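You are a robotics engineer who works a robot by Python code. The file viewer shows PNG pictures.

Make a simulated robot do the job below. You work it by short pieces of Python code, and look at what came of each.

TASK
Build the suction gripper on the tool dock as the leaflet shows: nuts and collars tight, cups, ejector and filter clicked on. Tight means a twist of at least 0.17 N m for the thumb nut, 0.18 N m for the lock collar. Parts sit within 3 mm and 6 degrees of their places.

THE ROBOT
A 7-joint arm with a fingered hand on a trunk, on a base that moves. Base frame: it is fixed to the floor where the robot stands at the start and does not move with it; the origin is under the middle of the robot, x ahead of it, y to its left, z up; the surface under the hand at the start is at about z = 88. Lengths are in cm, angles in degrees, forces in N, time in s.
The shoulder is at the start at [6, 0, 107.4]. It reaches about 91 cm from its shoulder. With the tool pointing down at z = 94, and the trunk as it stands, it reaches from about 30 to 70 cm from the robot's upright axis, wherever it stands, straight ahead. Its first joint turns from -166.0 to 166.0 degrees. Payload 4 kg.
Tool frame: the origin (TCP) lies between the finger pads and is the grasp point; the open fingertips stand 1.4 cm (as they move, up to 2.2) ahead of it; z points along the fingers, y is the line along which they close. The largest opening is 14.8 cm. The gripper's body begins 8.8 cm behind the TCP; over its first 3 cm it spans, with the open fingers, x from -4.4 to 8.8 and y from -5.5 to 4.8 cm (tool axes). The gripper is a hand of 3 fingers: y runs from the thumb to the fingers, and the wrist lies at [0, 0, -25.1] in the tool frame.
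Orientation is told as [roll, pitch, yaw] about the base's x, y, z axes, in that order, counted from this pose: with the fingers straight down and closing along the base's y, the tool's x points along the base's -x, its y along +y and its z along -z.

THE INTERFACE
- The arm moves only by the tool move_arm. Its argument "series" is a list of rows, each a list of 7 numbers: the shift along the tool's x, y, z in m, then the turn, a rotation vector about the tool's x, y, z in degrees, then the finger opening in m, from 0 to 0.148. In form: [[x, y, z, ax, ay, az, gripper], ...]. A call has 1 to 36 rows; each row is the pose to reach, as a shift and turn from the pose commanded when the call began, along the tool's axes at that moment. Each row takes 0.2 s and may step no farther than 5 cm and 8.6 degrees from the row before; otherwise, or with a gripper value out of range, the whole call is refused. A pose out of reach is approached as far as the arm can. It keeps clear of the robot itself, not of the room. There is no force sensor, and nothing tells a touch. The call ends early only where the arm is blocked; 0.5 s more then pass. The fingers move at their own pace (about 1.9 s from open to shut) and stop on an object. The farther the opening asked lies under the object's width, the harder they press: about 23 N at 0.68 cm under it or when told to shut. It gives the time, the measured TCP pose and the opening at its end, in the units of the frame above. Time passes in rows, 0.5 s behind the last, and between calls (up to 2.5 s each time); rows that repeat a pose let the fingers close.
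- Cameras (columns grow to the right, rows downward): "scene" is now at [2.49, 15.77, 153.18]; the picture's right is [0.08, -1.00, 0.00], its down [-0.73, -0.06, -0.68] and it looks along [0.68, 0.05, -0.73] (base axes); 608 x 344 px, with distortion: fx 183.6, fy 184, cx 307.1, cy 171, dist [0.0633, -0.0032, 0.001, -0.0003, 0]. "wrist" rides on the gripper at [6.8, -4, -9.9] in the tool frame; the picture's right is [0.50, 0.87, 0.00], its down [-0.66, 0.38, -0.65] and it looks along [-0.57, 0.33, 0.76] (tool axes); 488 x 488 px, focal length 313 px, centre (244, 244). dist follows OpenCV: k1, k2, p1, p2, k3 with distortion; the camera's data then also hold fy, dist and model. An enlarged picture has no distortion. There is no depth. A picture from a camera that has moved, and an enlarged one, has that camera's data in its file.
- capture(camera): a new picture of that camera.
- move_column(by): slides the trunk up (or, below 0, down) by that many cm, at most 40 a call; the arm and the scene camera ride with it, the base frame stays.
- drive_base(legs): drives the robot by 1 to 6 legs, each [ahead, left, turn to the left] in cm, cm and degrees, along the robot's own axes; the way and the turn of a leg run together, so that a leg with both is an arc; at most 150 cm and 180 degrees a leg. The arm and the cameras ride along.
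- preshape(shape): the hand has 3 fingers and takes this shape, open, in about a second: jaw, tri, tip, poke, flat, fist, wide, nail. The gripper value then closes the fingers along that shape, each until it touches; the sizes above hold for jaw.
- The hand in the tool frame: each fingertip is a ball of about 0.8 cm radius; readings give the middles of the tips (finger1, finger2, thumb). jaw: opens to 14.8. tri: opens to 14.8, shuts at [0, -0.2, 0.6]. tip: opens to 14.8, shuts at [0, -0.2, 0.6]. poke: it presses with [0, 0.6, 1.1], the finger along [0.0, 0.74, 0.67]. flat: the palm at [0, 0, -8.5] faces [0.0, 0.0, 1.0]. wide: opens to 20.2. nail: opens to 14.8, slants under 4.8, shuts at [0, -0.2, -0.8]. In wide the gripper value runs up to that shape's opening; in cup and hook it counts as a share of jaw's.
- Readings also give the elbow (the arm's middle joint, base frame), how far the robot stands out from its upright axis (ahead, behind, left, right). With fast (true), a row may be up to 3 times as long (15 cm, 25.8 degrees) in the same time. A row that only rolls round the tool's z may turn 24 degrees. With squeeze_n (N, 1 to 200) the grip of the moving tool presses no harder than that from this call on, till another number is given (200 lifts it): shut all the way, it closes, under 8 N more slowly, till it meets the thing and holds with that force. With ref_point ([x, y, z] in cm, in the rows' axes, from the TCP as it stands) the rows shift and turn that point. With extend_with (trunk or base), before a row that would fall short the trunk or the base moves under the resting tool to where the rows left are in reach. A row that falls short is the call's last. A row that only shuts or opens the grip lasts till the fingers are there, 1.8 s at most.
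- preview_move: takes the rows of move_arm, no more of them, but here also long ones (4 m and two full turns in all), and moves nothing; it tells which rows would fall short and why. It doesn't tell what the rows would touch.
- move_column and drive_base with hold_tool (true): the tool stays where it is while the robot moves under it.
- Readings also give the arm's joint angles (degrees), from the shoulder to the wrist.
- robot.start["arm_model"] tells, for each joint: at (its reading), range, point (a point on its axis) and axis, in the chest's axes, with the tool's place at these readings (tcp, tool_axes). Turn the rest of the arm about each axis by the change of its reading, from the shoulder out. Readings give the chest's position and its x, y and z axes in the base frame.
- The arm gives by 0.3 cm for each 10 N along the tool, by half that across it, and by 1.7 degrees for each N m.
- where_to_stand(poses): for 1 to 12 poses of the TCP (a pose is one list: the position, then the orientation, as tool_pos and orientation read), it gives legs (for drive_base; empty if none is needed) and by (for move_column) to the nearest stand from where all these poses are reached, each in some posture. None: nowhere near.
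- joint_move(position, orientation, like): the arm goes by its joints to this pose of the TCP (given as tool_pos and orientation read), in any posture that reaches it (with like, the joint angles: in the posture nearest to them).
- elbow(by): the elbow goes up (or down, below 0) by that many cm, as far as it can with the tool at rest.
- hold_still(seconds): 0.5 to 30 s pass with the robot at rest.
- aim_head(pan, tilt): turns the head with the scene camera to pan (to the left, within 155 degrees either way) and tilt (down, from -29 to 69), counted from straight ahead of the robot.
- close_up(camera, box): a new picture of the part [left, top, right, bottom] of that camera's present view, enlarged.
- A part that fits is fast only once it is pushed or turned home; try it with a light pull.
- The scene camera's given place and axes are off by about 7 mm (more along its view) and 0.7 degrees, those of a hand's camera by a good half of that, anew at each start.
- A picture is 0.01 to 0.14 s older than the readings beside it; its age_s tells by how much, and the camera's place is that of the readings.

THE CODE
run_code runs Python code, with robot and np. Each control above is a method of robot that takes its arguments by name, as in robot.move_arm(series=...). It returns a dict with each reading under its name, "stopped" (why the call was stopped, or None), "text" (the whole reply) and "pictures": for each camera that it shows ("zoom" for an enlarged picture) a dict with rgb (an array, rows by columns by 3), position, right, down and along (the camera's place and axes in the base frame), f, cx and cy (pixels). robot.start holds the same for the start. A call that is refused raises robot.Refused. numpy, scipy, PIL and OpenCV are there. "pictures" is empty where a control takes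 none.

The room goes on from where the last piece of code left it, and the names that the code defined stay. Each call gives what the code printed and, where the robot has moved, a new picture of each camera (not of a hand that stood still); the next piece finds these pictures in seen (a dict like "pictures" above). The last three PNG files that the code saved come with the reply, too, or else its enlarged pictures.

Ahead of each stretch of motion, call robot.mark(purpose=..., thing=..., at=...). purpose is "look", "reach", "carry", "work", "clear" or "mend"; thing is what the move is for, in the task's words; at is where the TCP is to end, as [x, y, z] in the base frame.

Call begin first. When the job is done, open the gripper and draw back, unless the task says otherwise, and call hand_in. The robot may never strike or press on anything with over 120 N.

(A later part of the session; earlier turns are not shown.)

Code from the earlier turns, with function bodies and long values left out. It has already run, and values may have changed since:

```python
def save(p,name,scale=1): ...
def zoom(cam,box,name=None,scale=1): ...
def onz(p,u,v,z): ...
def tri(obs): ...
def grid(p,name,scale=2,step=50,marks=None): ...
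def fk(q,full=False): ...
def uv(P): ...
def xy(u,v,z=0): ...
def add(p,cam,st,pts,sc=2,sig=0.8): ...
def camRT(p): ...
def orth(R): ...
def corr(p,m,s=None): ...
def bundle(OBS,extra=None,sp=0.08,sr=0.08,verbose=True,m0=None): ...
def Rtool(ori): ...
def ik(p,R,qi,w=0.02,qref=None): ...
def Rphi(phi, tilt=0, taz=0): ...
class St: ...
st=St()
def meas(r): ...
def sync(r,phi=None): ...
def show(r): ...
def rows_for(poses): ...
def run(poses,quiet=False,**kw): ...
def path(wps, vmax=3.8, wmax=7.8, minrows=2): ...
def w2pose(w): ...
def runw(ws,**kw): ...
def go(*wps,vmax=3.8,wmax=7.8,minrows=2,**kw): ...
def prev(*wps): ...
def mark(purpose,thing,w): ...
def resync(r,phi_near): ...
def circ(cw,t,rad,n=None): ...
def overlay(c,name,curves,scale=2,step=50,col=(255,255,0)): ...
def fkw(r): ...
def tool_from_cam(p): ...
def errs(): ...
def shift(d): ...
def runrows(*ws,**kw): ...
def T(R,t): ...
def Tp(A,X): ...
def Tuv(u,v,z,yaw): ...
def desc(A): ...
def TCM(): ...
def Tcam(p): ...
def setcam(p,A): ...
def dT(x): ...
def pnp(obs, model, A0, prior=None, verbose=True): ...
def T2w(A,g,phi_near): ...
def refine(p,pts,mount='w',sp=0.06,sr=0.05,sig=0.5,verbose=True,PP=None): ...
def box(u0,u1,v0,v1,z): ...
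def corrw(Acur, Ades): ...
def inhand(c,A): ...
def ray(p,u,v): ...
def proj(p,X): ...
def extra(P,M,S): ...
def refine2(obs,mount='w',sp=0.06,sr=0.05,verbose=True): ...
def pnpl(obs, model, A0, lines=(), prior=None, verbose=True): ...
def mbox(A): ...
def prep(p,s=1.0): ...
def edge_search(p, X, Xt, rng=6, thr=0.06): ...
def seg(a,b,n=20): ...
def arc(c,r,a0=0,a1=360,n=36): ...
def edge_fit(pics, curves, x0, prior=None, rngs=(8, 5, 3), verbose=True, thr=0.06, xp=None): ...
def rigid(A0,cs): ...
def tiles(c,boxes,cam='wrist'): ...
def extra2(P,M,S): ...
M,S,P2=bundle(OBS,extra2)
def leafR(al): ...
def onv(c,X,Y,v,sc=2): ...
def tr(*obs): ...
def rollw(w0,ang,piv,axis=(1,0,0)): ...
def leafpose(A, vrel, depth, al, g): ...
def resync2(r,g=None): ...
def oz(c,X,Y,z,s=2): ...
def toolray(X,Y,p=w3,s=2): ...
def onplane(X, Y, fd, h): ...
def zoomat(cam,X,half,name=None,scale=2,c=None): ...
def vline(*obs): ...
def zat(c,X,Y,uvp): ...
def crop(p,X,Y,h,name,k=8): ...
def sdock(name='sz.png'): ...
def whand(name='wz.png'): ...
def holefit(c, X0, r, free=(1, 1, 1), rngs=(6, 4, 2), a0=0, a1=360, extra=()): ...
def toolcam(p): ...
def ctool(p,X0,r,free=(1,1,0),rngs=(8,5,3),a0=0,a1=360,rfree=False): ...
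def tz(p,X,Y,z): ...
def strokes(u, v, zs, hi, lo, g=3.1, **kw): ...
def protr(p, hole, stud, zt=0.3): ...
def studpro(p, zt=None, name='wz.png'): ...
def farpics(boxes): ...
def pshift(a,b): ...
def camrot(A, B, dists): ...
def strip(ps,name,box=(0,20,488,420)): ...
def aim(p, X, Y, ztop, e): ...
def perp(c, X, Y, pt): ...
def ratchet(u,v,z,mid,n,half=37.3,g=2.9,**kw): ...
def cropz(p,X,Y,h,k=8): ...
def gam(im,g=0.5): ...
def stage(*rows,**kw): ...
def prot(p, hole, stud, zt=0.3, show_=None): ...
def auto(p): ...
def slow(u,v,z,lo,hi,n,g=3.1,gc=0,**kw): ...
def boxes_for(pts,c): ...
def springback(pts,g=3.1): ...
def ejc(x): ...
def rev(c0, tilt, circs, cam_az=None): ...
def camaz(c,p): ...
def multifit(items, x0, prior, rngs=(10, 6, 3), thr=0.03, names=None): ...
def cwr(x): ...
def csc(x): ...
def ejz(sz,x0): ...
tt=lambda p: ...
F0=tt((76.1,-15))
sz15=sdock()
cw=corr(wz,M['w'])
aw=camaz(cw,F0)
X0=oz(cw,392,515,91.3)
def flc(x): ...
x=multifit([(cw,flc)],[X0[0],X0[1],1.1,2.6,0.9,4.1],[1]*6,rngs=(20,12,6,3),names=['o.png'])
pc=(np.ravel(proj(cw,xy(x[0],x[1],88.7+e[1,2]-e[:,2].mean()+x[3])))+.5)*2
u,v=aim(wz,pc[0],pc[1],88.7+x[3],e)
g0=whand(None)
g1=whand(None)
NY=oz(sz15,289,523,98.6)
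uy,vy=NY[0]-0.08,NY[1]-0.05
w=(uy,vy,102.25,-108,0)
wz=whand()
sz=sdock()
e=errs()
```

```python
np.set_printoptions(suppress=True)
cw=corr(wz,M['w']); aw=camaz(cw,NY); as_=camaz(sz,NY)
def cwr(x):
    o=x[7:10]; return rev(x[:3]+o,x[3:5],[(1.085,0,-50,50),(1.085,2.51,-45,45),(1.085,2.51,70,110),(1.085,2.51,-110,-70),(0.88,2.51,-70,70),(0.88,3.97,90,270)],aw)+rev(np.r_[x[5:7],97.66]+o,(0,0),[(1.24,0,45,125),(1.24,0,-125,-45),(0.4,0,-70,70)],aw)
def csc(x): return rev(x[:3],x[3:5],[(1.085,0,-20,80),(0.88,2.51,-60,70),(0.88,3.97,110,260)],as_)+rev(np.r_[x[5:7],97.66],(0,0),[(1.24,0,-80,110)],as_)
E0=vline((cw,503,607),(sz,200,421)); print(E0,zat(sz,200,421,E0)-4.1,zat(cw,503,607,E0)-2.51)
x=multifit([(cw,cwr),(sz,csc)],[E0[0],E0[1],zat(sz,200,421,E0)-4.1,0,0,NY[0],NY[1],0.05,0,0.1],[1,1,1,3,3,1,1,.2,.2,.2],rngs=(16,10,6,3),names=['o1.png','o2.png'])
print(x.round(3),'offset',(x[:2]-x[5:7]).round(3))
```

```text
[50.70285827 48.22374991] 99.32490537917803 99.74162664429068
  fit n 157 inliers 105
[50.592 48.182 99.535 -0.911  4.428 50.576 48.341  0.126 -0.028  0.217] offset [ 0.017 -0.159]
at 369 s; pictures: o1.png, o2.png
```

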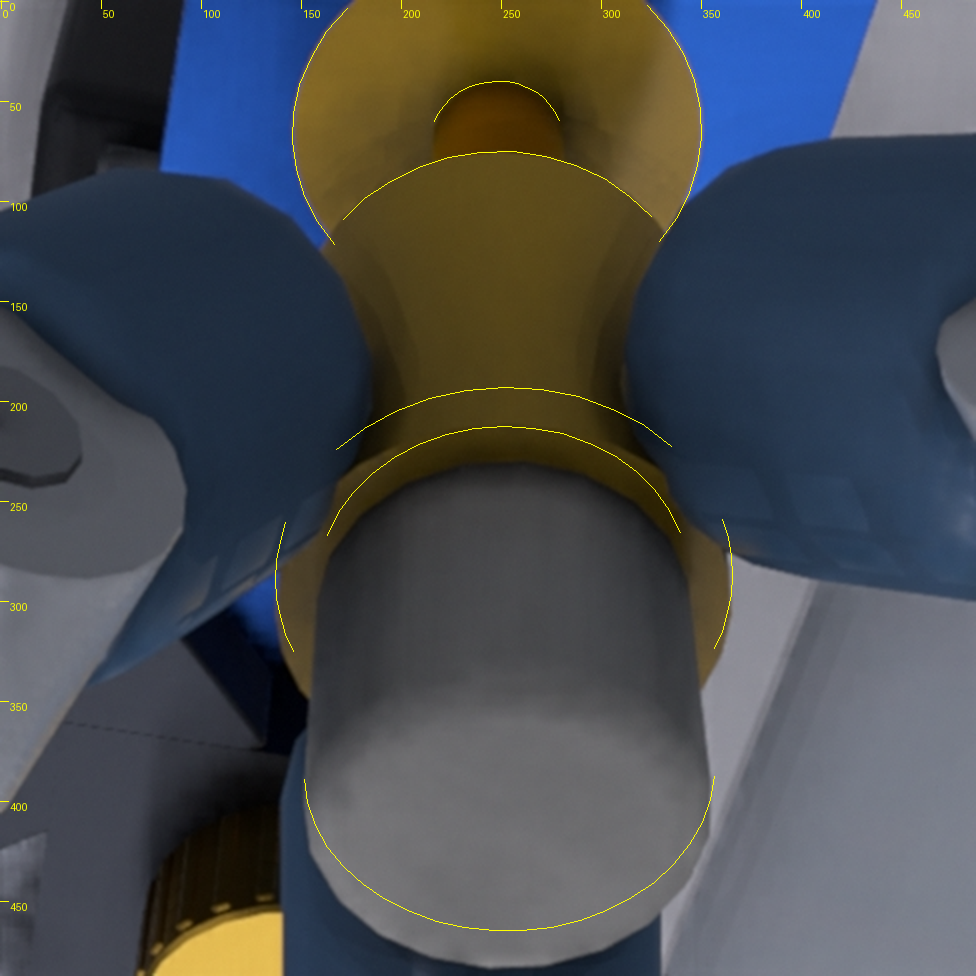

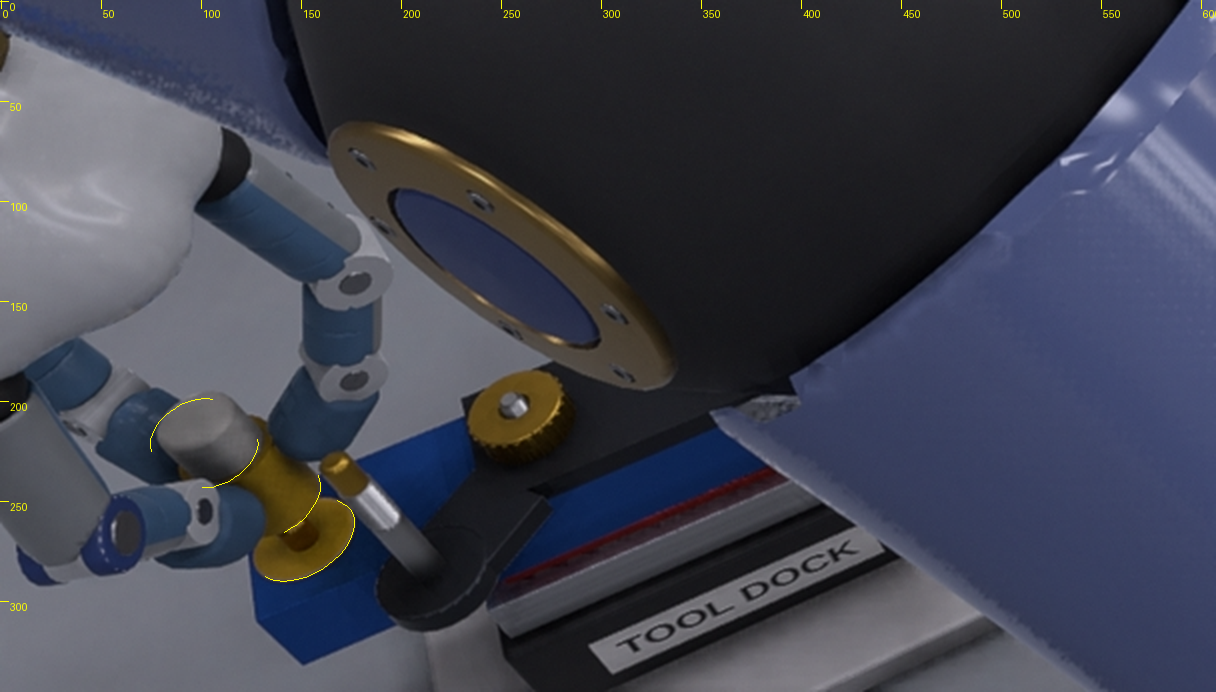

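```python
x0=x.copy(); x0[4]=0; x0[3]=0
x=multifit([(cw,cwr),(sz,csc)],x0,[1,1,1,3,3,1,1,.2,.2,.2],rngs=(7,5,3,3),names=['o1.png','o2.png'])
print(x.round(3),'offset',(x[:2]-x[5:7]).round(3))
```

```text
fit n 180 inliers 153
[50.569 48.24  99.592  0.146  0.624 50.578 48.339  0.123 -0.023  0.224] offset [-0.009 -0.099]
at 369 s; pictures: o1.png, o2.png
```

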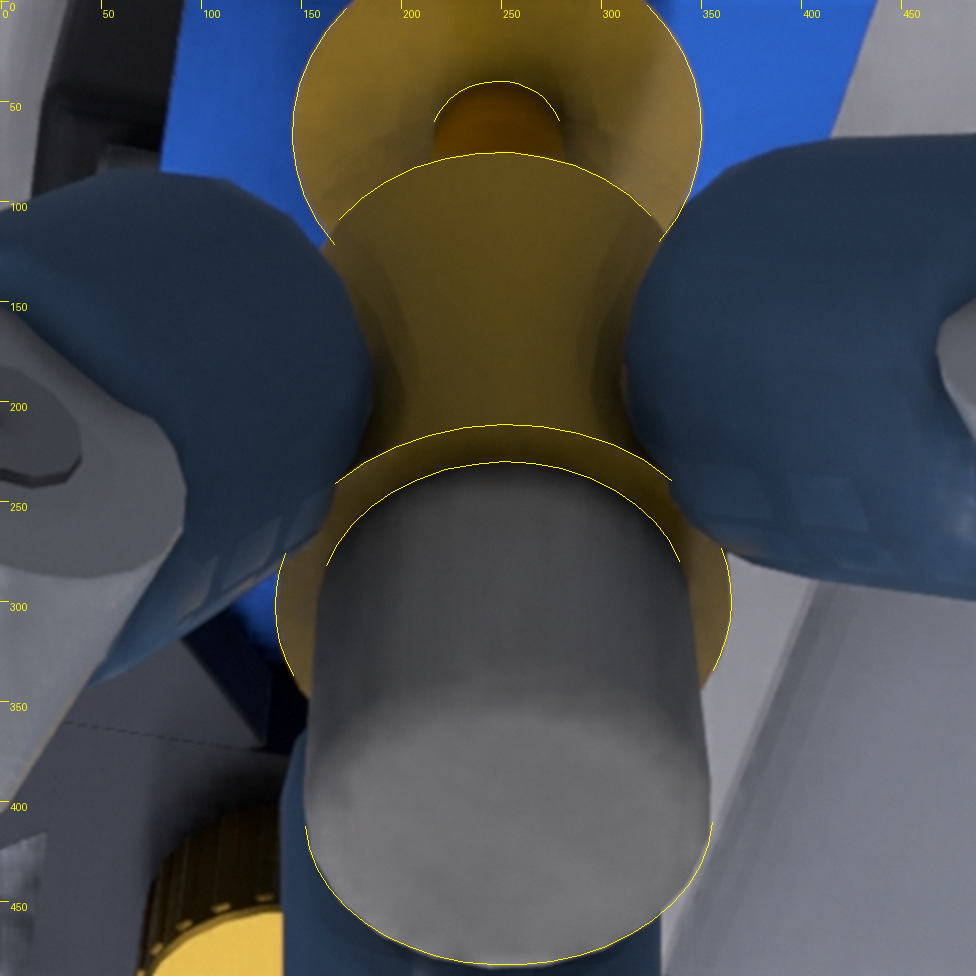

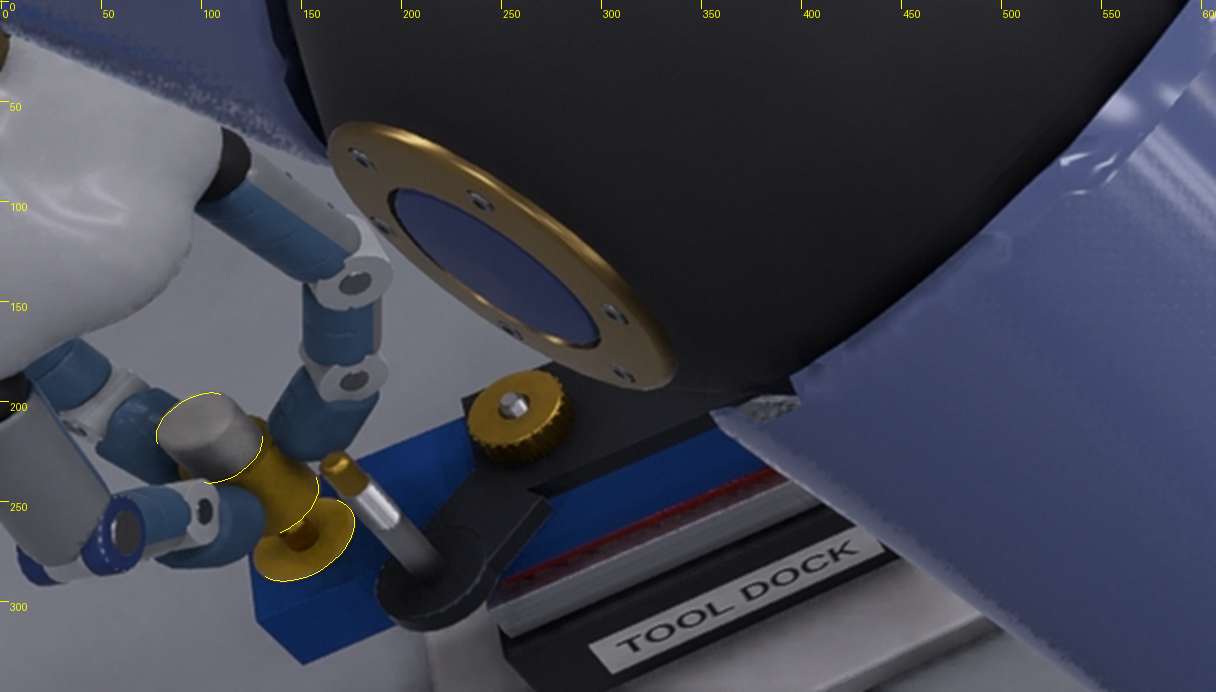

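```python
uy,vy=st.w[0]+0.01,st.w[1]+0.09
r=runrows(*[(uy,vy,z,-108,0) for z in (101.9,101.5,101.15,100.85,100.6)])
wz=whand(); e=errs()
```

```text
t 370.2 tcp [ 50.54  48.59 100.49] cmd [ 50.47  48.36 100.6 ] err [ 0.07  0.23 -0.11] [0.05 0.09 0.05] open 1.46 tips [[1.32, 0.8, 0.59], [-1.43, 0.78, 0.48], [0.01, -1.27, 0.57]] 
  q [-38.0, 31.9, -1.7, 79.3, 1.0, 68.8, 54.0] elbow [ 25.  30. 134.] chest [  2.71  17.01 107.22] stopped None
   tool [ 0.07  0.23 -0.11  0.03  0.1   0.05]
   cam [ 0.04  0.18 -0.02 -0.05  0.03  0.1 ]
   fk [ 0.17  0.02 -0.08  0.02  0.01  0.13]
at 370 s; pictures: scene, wrist, wz.png
```

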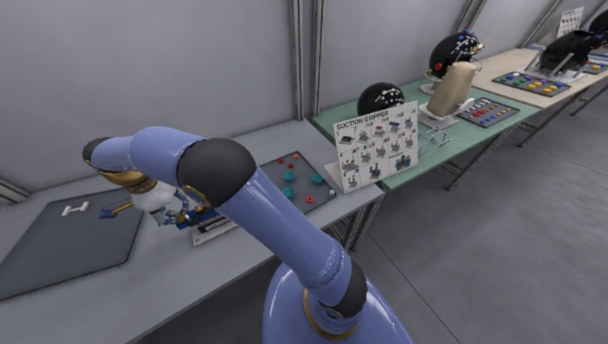

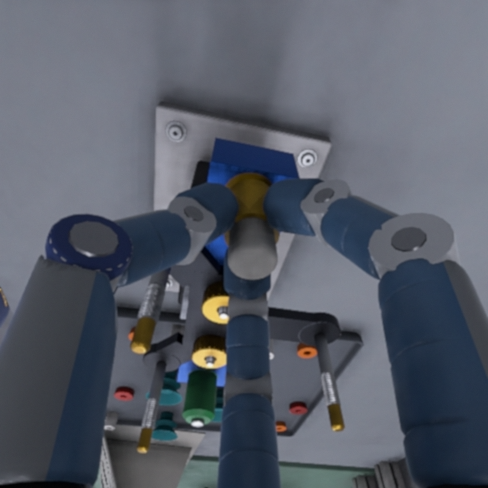

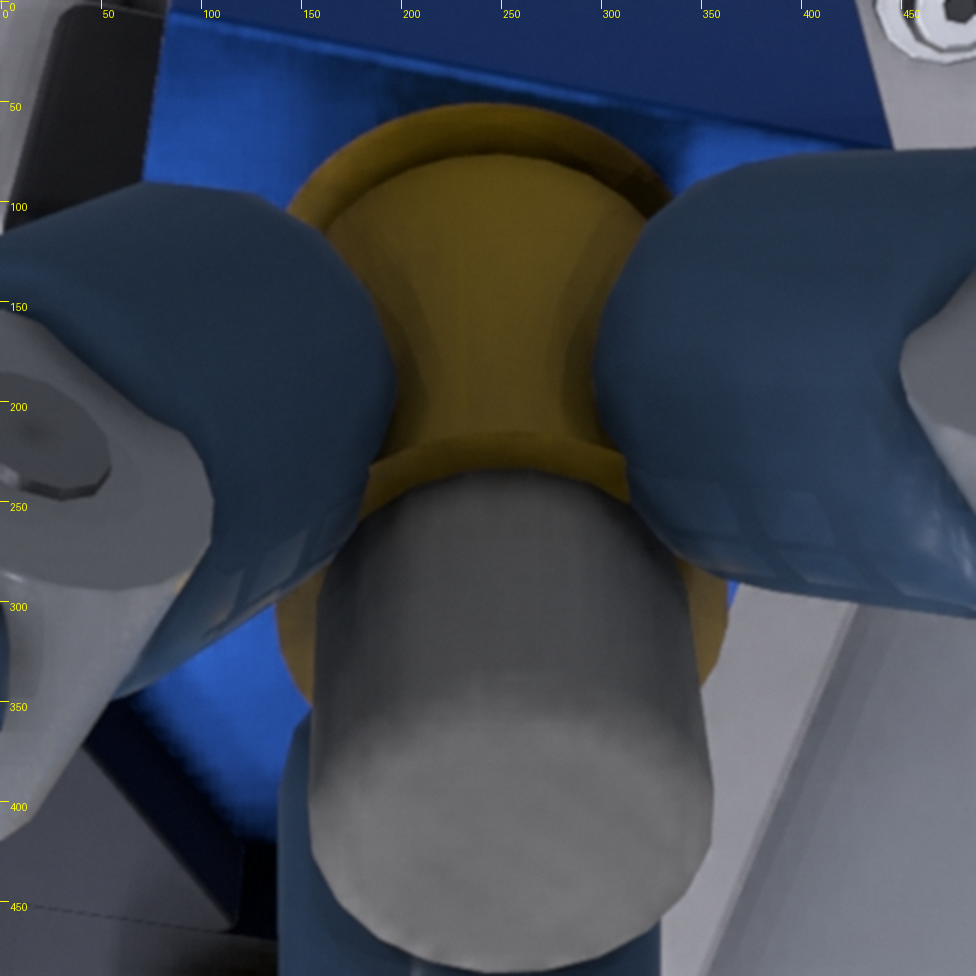

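```python
mark('work','filter',(uy,vy,100.2))
r=runrows(*[(uy,vy,z,-108,0) for z in (100.3,100.0,99.75,99.55)])
p1=whand(None); e=errs()
r=runrows(*[(uy,vy,z,-108,0) for z in (100.0,100.35,100.55)])
p2=whand(None); e=errs(); sz=sdock(); strip([p1,p2],'seq.png',(0,0,488,300))
```

```text
t 371.3 tcp [ 50.53  48.58 100.14] cmd [50.47 48.36 99.55] err [0.06 0.22 0.59] [ 0.13 -0.18  0.05] open 1.61 tips [[1.29, 0.71, 0.5], [-1.43, 0.78, 0.48], [-0.02, -1.3, 0.52]] 
  q [-38.1, 32.0, -1.7, 80.1, 1.0, 67.7, 54.1] elbow [ 25.  30. 134.] chest [  2.49  17.05 107.29] stopped None
   tool [ 0.06  0.22  0.59  0.16 -0.16  0.05]
   cam [-0.08  0.11  0.65  0.16 -0.3   0.09]
   fk [-0.1   0.12  0.57  0.16 -0.2   0.11]
t 372.2 tcp [ 50.49  48.41 100.42] cmd [ 50.47  48.36 100.55] err [ 0.02  0.05 -0.13] [0.05 0.09 0.15] open 1.52 tips [[1.24, 0.82, 0.58], [-1.43, 0.78, 0.48], [0.0, -1.29, 0.56]] 
  q [-38.0, 31.9, -1.7, 79.7, 1.0, 68.5, 54.0] elbow [ 25.  30. 134.] chest [  2.77  17.08 107.31] stopped None
   tool [ 0.02  0.05 -0.13  0.03  0.1   0.15]
   cam [-0.02  0.14 -0.11 -0.02  0.09  0.08]
   fk [ 0.14  0.02 -0.17 -0.05  0.1   0.12]
at 372 s; pictures: scene, wrist, sz.png, seq.png
```

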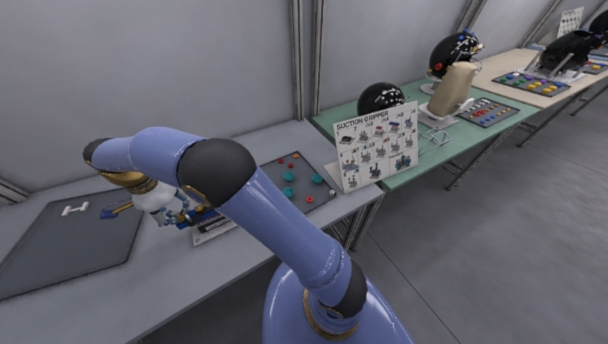

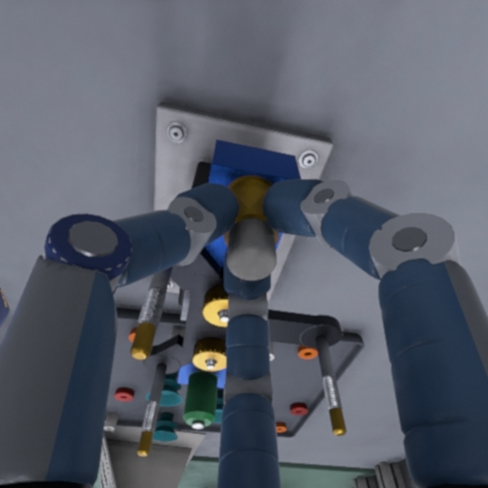

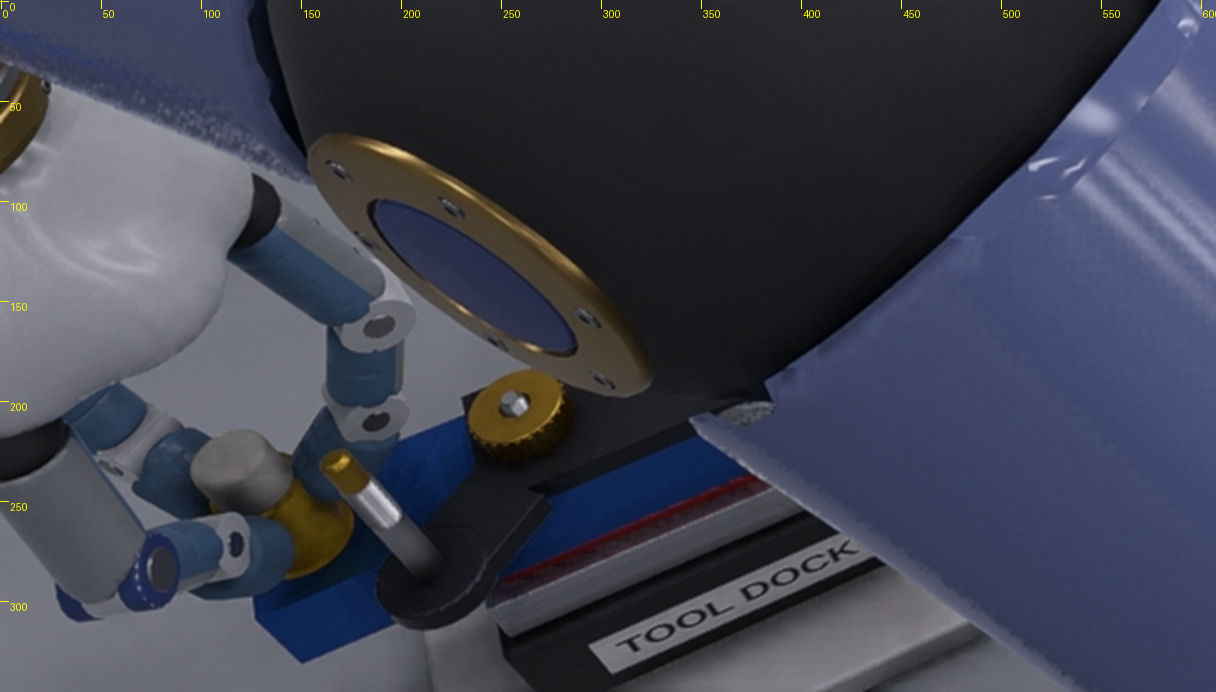

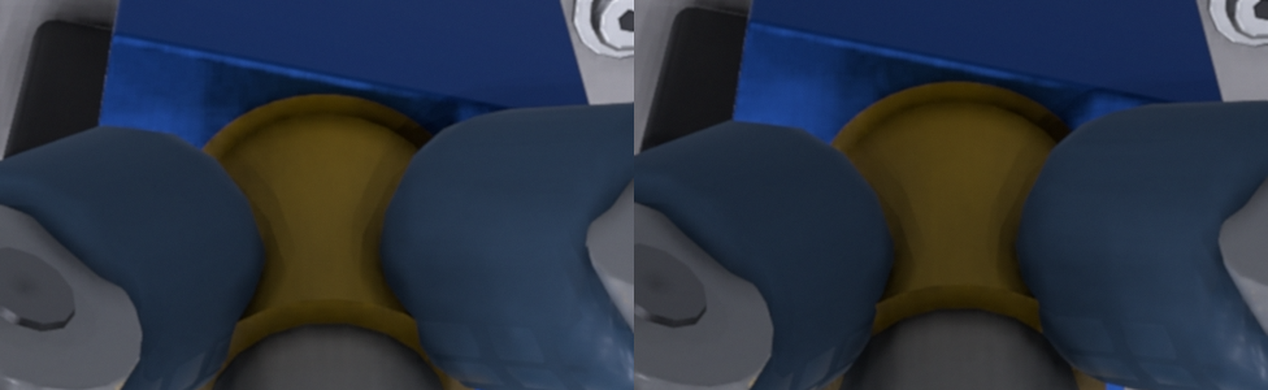

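```python
r=runrows((uy,vy,100.75,-108,0))
p3=whand(None); e=errs(); sz=sdock(); strip([p2,p3],'seq.png',(0,0,488,300))
```

```text
t 372.9 tcp [ 50.44  48.38 100.56] cmd [ 50.47  48.36 100.75] err [-0.03  0.02 -0.19] [0.05 0.09 0.15] open 1.52 tips [[1.24, 0.82, 0.58], [-1.43, 0.78, 0.48], [-0.04, -1.25, 0.53]] 
  q [-38.0, 31.8, -1.7, 79.5, 1.0, 68.8, 54.0] elbow [ 25.  30. 134.] chest [  2.78  17.06 107.32] stopped None
   tool [-0.03  0.02 -0.19  0.03  0.1   0.15]
   cam [ 0.05  0.06 -0.09 -0.08  0.04  0.07]
   fk [ 0.14 -0.01 -0.15 -0.04  0.1   0.12]
at 373 s; pictures: scene, wrist, sz.png, seq.png
```

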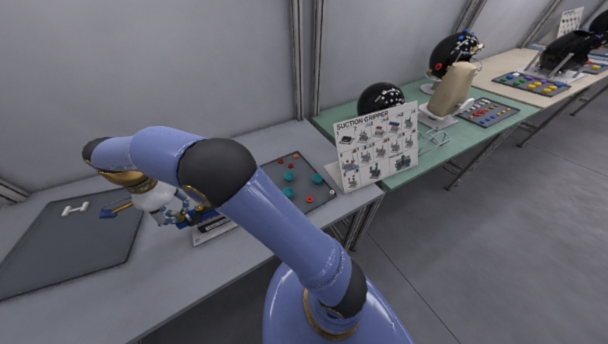

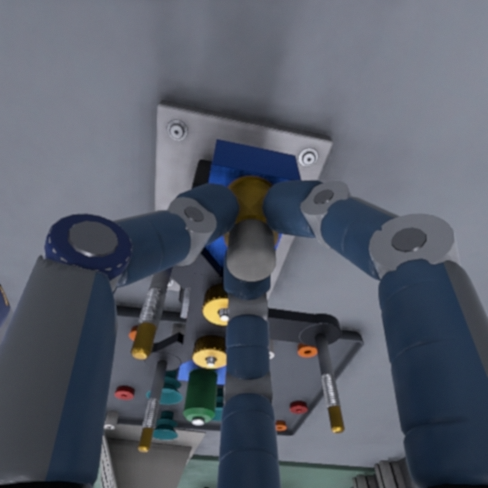

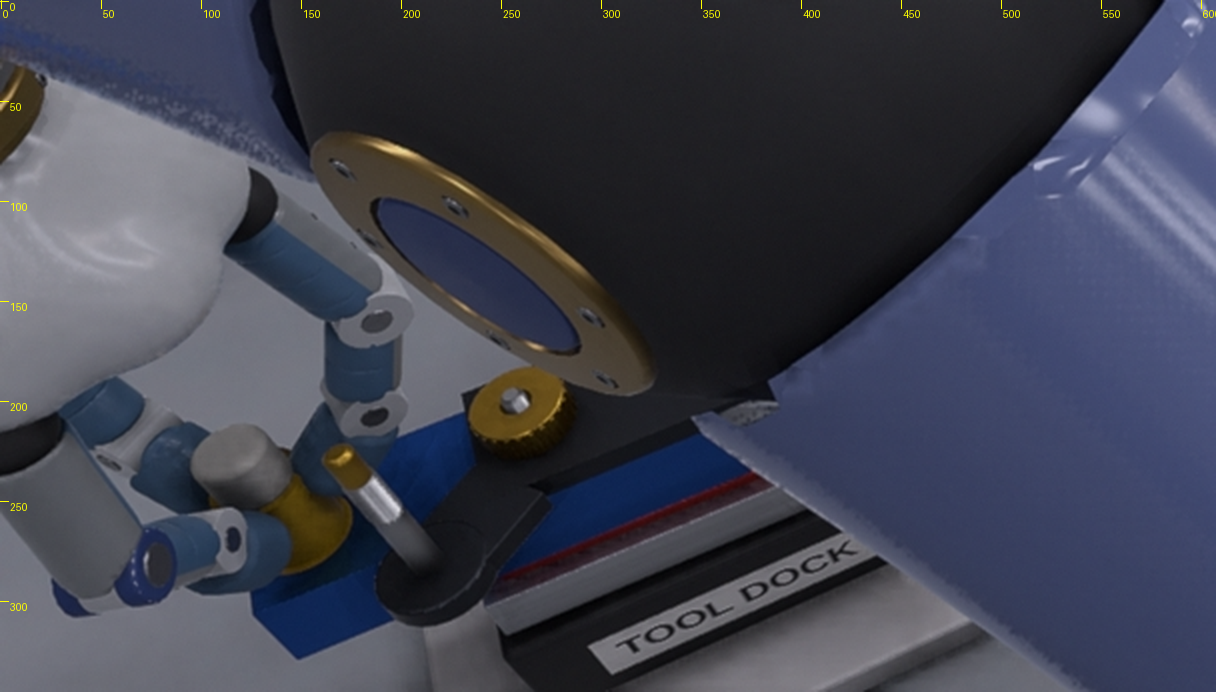

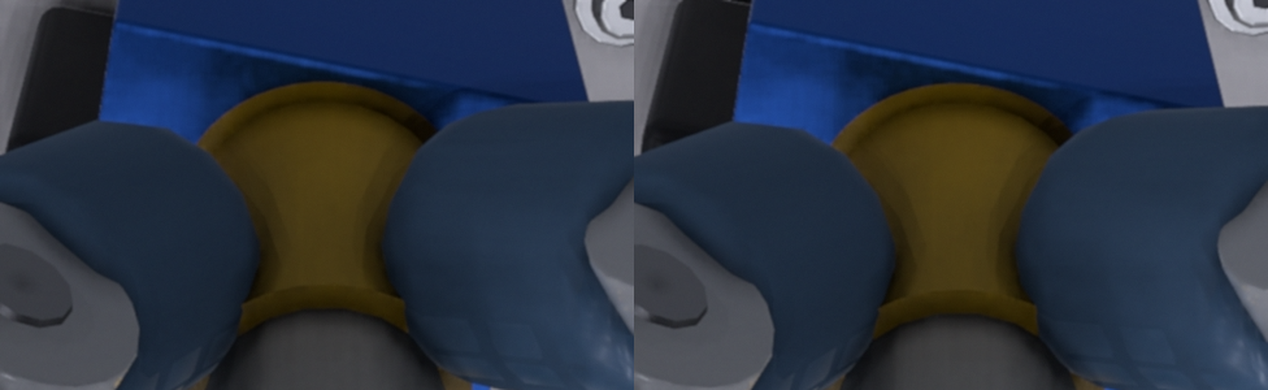

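```python
mark('clear','filter',(uy,vy,106))
r=runrows((uy,vy,100.45,-108,0),(uy,vy,100.25,-108,0),(uy,vy,100.25,-108,3.2),quiet=True)
R2_=(43.3,21.6)
w=(R2_[0]-0.05,R2_[1],92.4,80,3.4)
mark('reach','ring',(R2_[0],R2_[1],90))
r=go((uy,vy,103.5,-107,3.2),(uy-.5,vy-1,106.8,-98,3.4),(46,33,107.3,-25,3.4),(43.6,23,102,40,3.4),(w[0],w[1]+.1,96,74,3.4),w,vmax=3.6,wmax=15,fast=True)
wf=zoom('wrist',[0,0,488,488]); grid(wf,'wf.png',2)
wz=zoomat('wrist',xy(R2_[0],R2_[1],89.4),60,'wz.png',c=wf)
sz16=sdock(); e=errs()
```

```text
t 378.2 tcp [43.38 21.77 92.52] cmd [43.25 21.6  92.4 ] err [0.13 0.17 0.12] [0.44 0.05 0.05] open 3.32 tips [[2.12, 1.23, 0.57], [-2.1, 1.16, 0.6], [0.01, -2.43, 0.61]] 
  q [-0.4, 12.8, 7.7, 125.9, -2.0, 41.6, -160.8] elbow [ 20.  18. 139.] chest [  2.74  17.06 107.33] stopped None
   tool [0.13 0.17 0.12 0.43 0.13 0.05]
   cam [0.09 0.18 0.1  0.38 0.22 0.14]
   fk [0.2  0.09 0.07 0.33 0.21 0.15]
at 378 s; pictures: scene, wrist, wf.png, wz.png, sz.png
```

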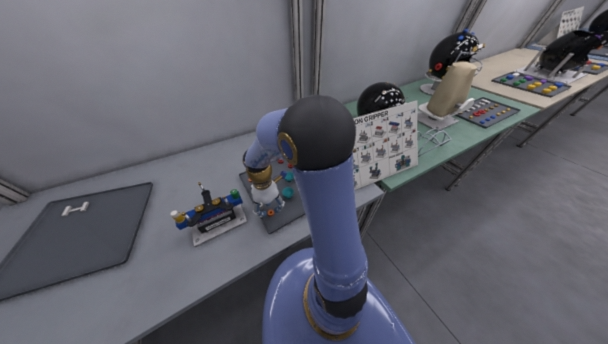

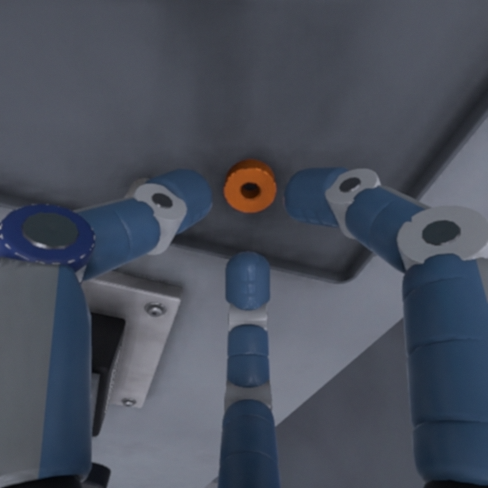

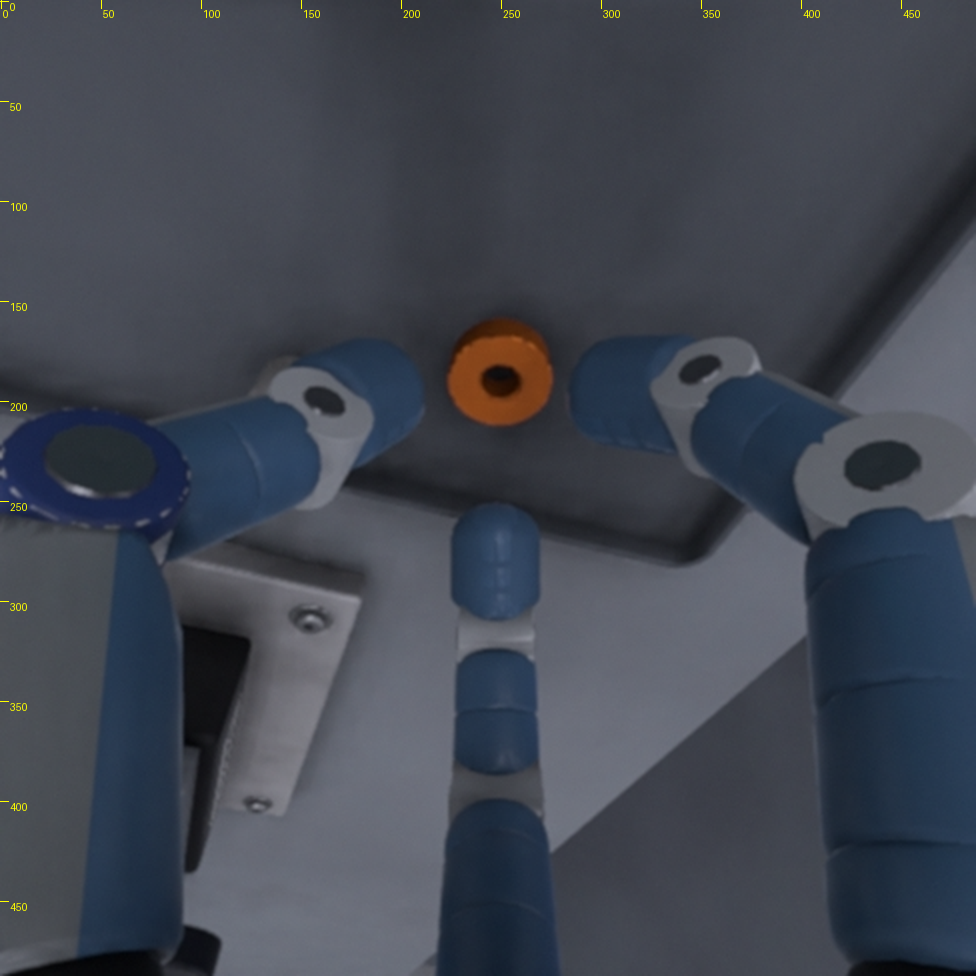

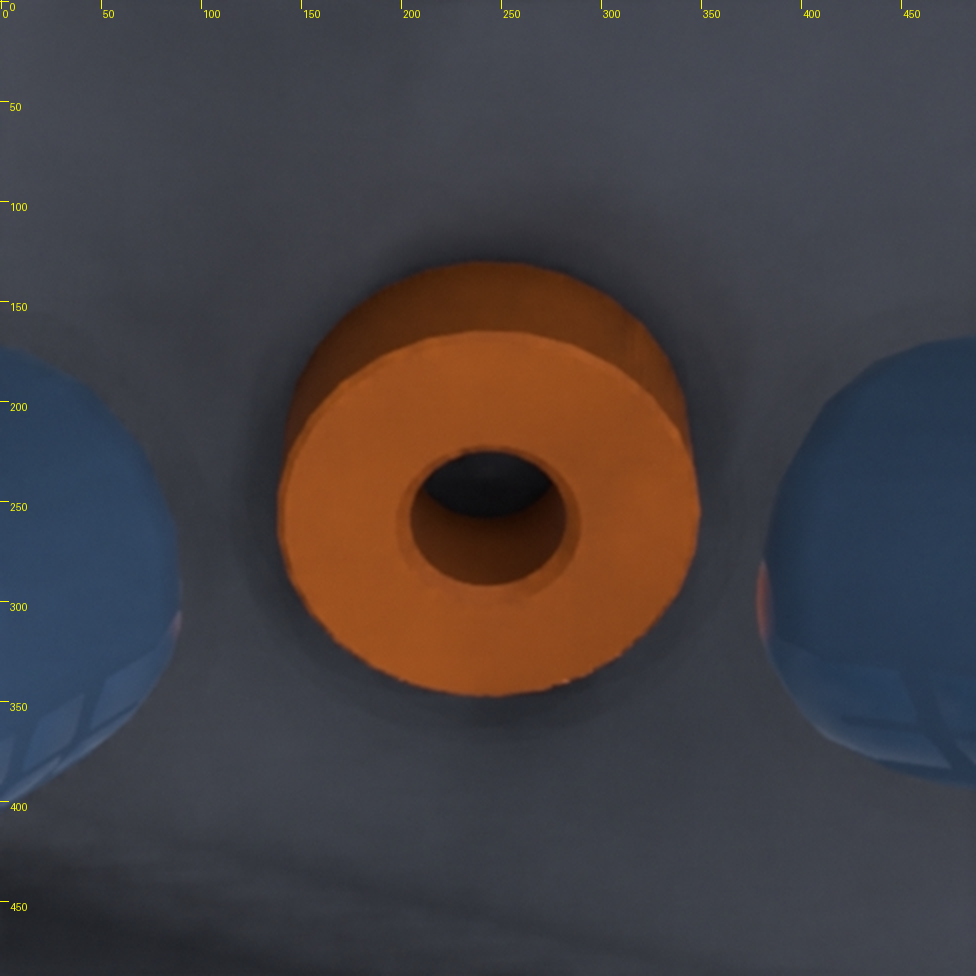

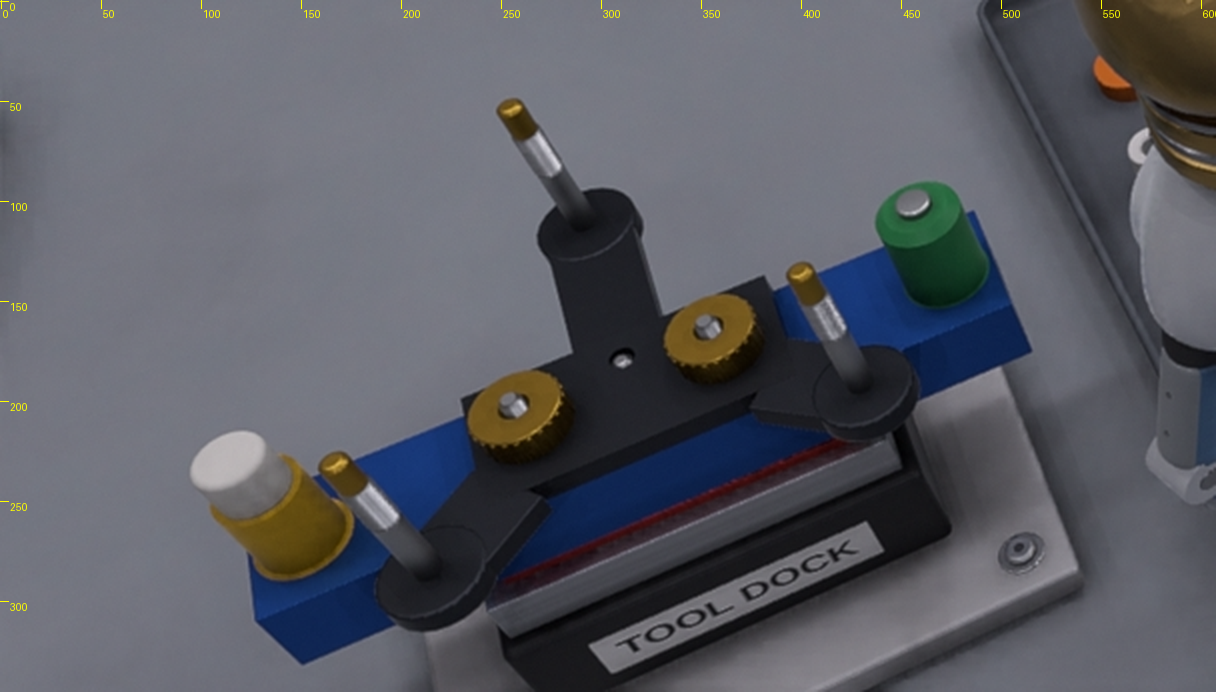

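```python
def pickaim(wz,e,circs,X0,name='o.png',free_r=False):
    # fit a round part standing on the tray floor; gives the (u,v) to command
    cw=corr(wz,M['w']); aw=camaz(cw,X0); zf=88.7+e[1,2]-e[:,2].mean()
    cur=lambda x:rev([x[0],x[1],zf],(0,0),[(r_*x[2],h*x[3],a,b) for r_,h,a,b in circs],aw)
    x=multifit([(cw,cur)],[X0[0],X0[1],1,1],[1,1,.2 if free_r else .003,.3 if free_r else .003],rngs=(20,12,6,3),names=[name])
    h=circs[1][1]; pc=(np.ravel(proj(cw,xy(x[0],x[1],zf+h)))+.5)*2; print('  part',x.round(3))
    return aim(wz,pc[0],pc[1],88.7+h,e)
RING=[(1.2,0,-60,60),(1.2,0.8,0,360),(0.45,0.73,90,270)]
u,v=pickaim(wz,e,RING,oz(corr(wz,M['w']),489,520,89.5),free_r=True)
w=(u,v,89.85,80,3.4)
r=go((u,v,91.1,80,3.4),w,vmax=1.2)
r=runrows((u,v,89.85,80,0),squeeze_n=8)
g1=whand('g.png'); e=errs()
```

```text
fit n 82 inliers 82
  part [43.271 21.742  0.994  1.007]
  in tool [0.06 0.05 3.  ] move [-0.02 -0.04]
t 379.3 tcp [43.36 21.53 90.08] cmd [43.23 21.56 89.85] err [ 0.13 -0.03  0.23] [ 0.44  0.05 -0.05] open 3.35 tips [[2.12, 1.23, 0.57], [-2.1, 1.16, 0.6], [0.01, -2.43, 0.61]] 
  q [-4.0, 15.9, 3.5, 127.3, -0.9, 37.0, -162.0] elbow [ 21.  18. 139.] chest [  2.76  17.05 107.32] stopped None
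t 380.0 tcp [43.35 21.57 90.13] cmd [43.23 21.56 89.85] err [0.12 0.01 0.28] [ 0.44  0.05 -0.05] open 1.87 tips [[1.75, 0.98, 0.64], [-1.6, 0.91, 0.66], [0.05, -1.75, 0.65]] 
  q [-4.0, 15.8, 3.5, 127.3, -0.9, 37.0, -162.0] elbow [ 22.  19. 139.] chest [  2.74  17.06 107.32] stopped None
   tool [ 0.12  0.01  0.28  0.43  0.13 -0.05]
   cam [ 0.21 -0.05  0.1   0.43  0.08 -0.05]
   fk [ 0.21 -0.01  0.16  0.39  0.11  0.03]
at 380 s; pictures: scene, wrist, o.png, g.png
```

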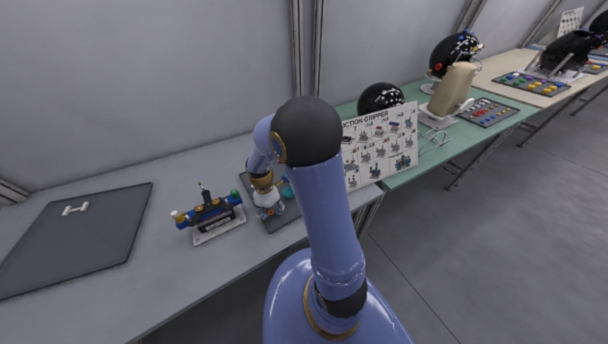

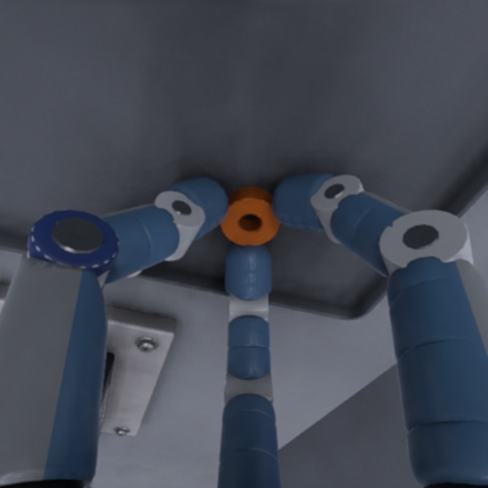

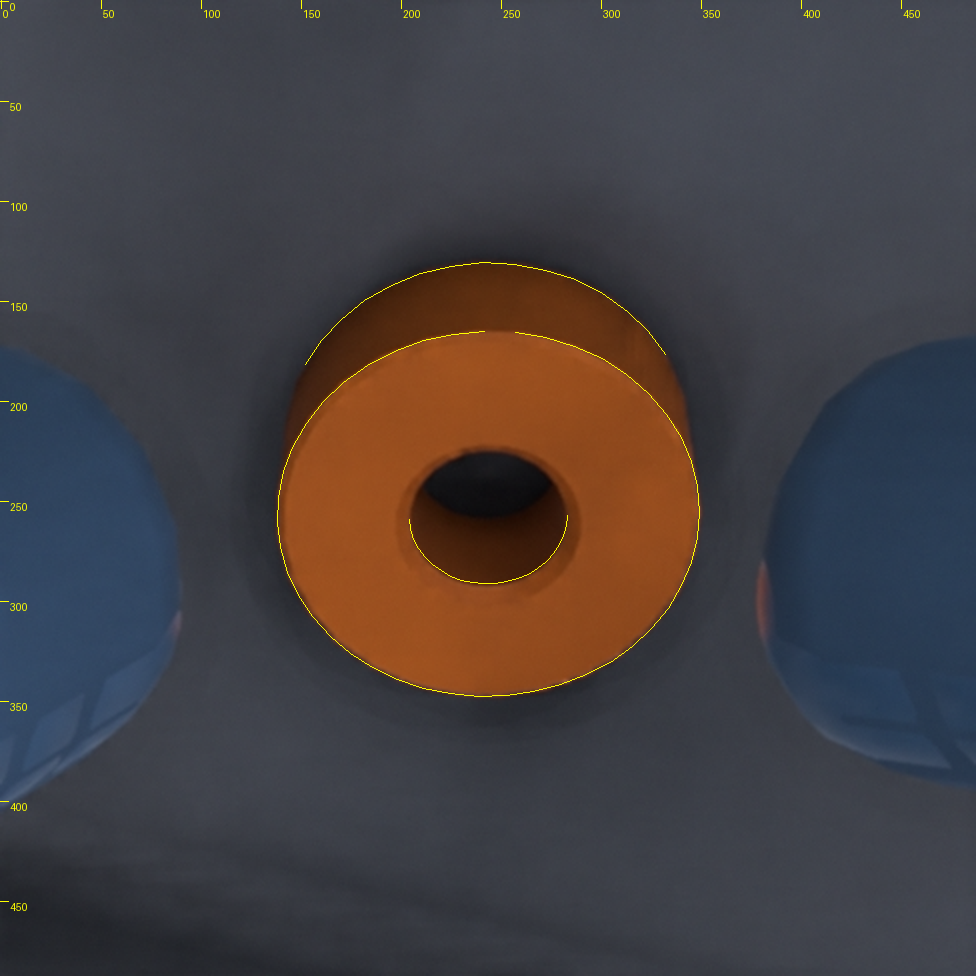

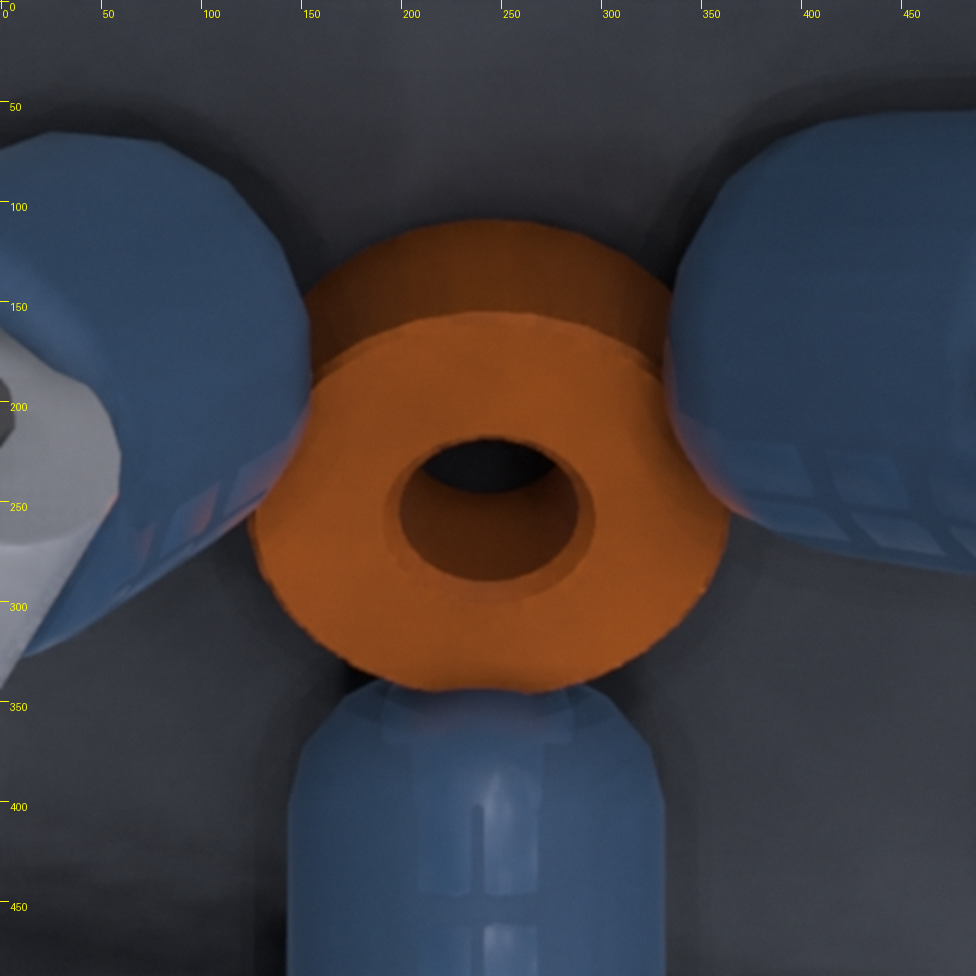

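```python
SA=oz(sz16,334,462,103.9); SB=oz(sz16,510,108,103.9); SC=oz(sz16,800,272,103.9); print(SA,SB,SC)
ua,va=SA[0]-0.08,SA[1]-0.05
w=(ua,va,106.3,88,0)
mark('carry','ring',(ua,va,99.8))
r=go((u,v,91.3,80,0),(43.5,23,99.5,81,0),(44.8,30,106.8,84,0),(ua-.3,va-2,107.4,87.5,0),w,vmax=3.6)
wz=whand(); sz=sdock(); e=errs()
```

```text
[ 47.29  45.25 103.9 ] [ 57.21  39.63 103.9 ] [ 47.36  33.86 103.9 ]
t 382.9 tcp [ 47.12  45.41 106.19] cmd [ 47.21  45.2  106.3 ] err [-0.09  0.21 -0.11] [ 0.1  -0.02 -0.25] open 2.1 tips [[1.59, 0.92, 0.5], [-1.46, 0.82, 0.56], [-0.06, -1.7, 0.51]] 
  q [-23.5, 22.2, 17.2, 85.6, -6.6, 73.0, -136.5] elbow [ 23.  24. 137.] chest [  2.76  17.06 107.32] stopped None
   tool [-0.09  0.21 -0.11  0.1  -0.   -0.25]
   cam [-0.11  0.13 -0.11  0.2  -0.06 -0.04]
   fk [ 0.11  0.12 -0.06  0.2  -0.09 -0.16]
at 383 s; pictures: scene, wrist, wz.png, sz.png
```

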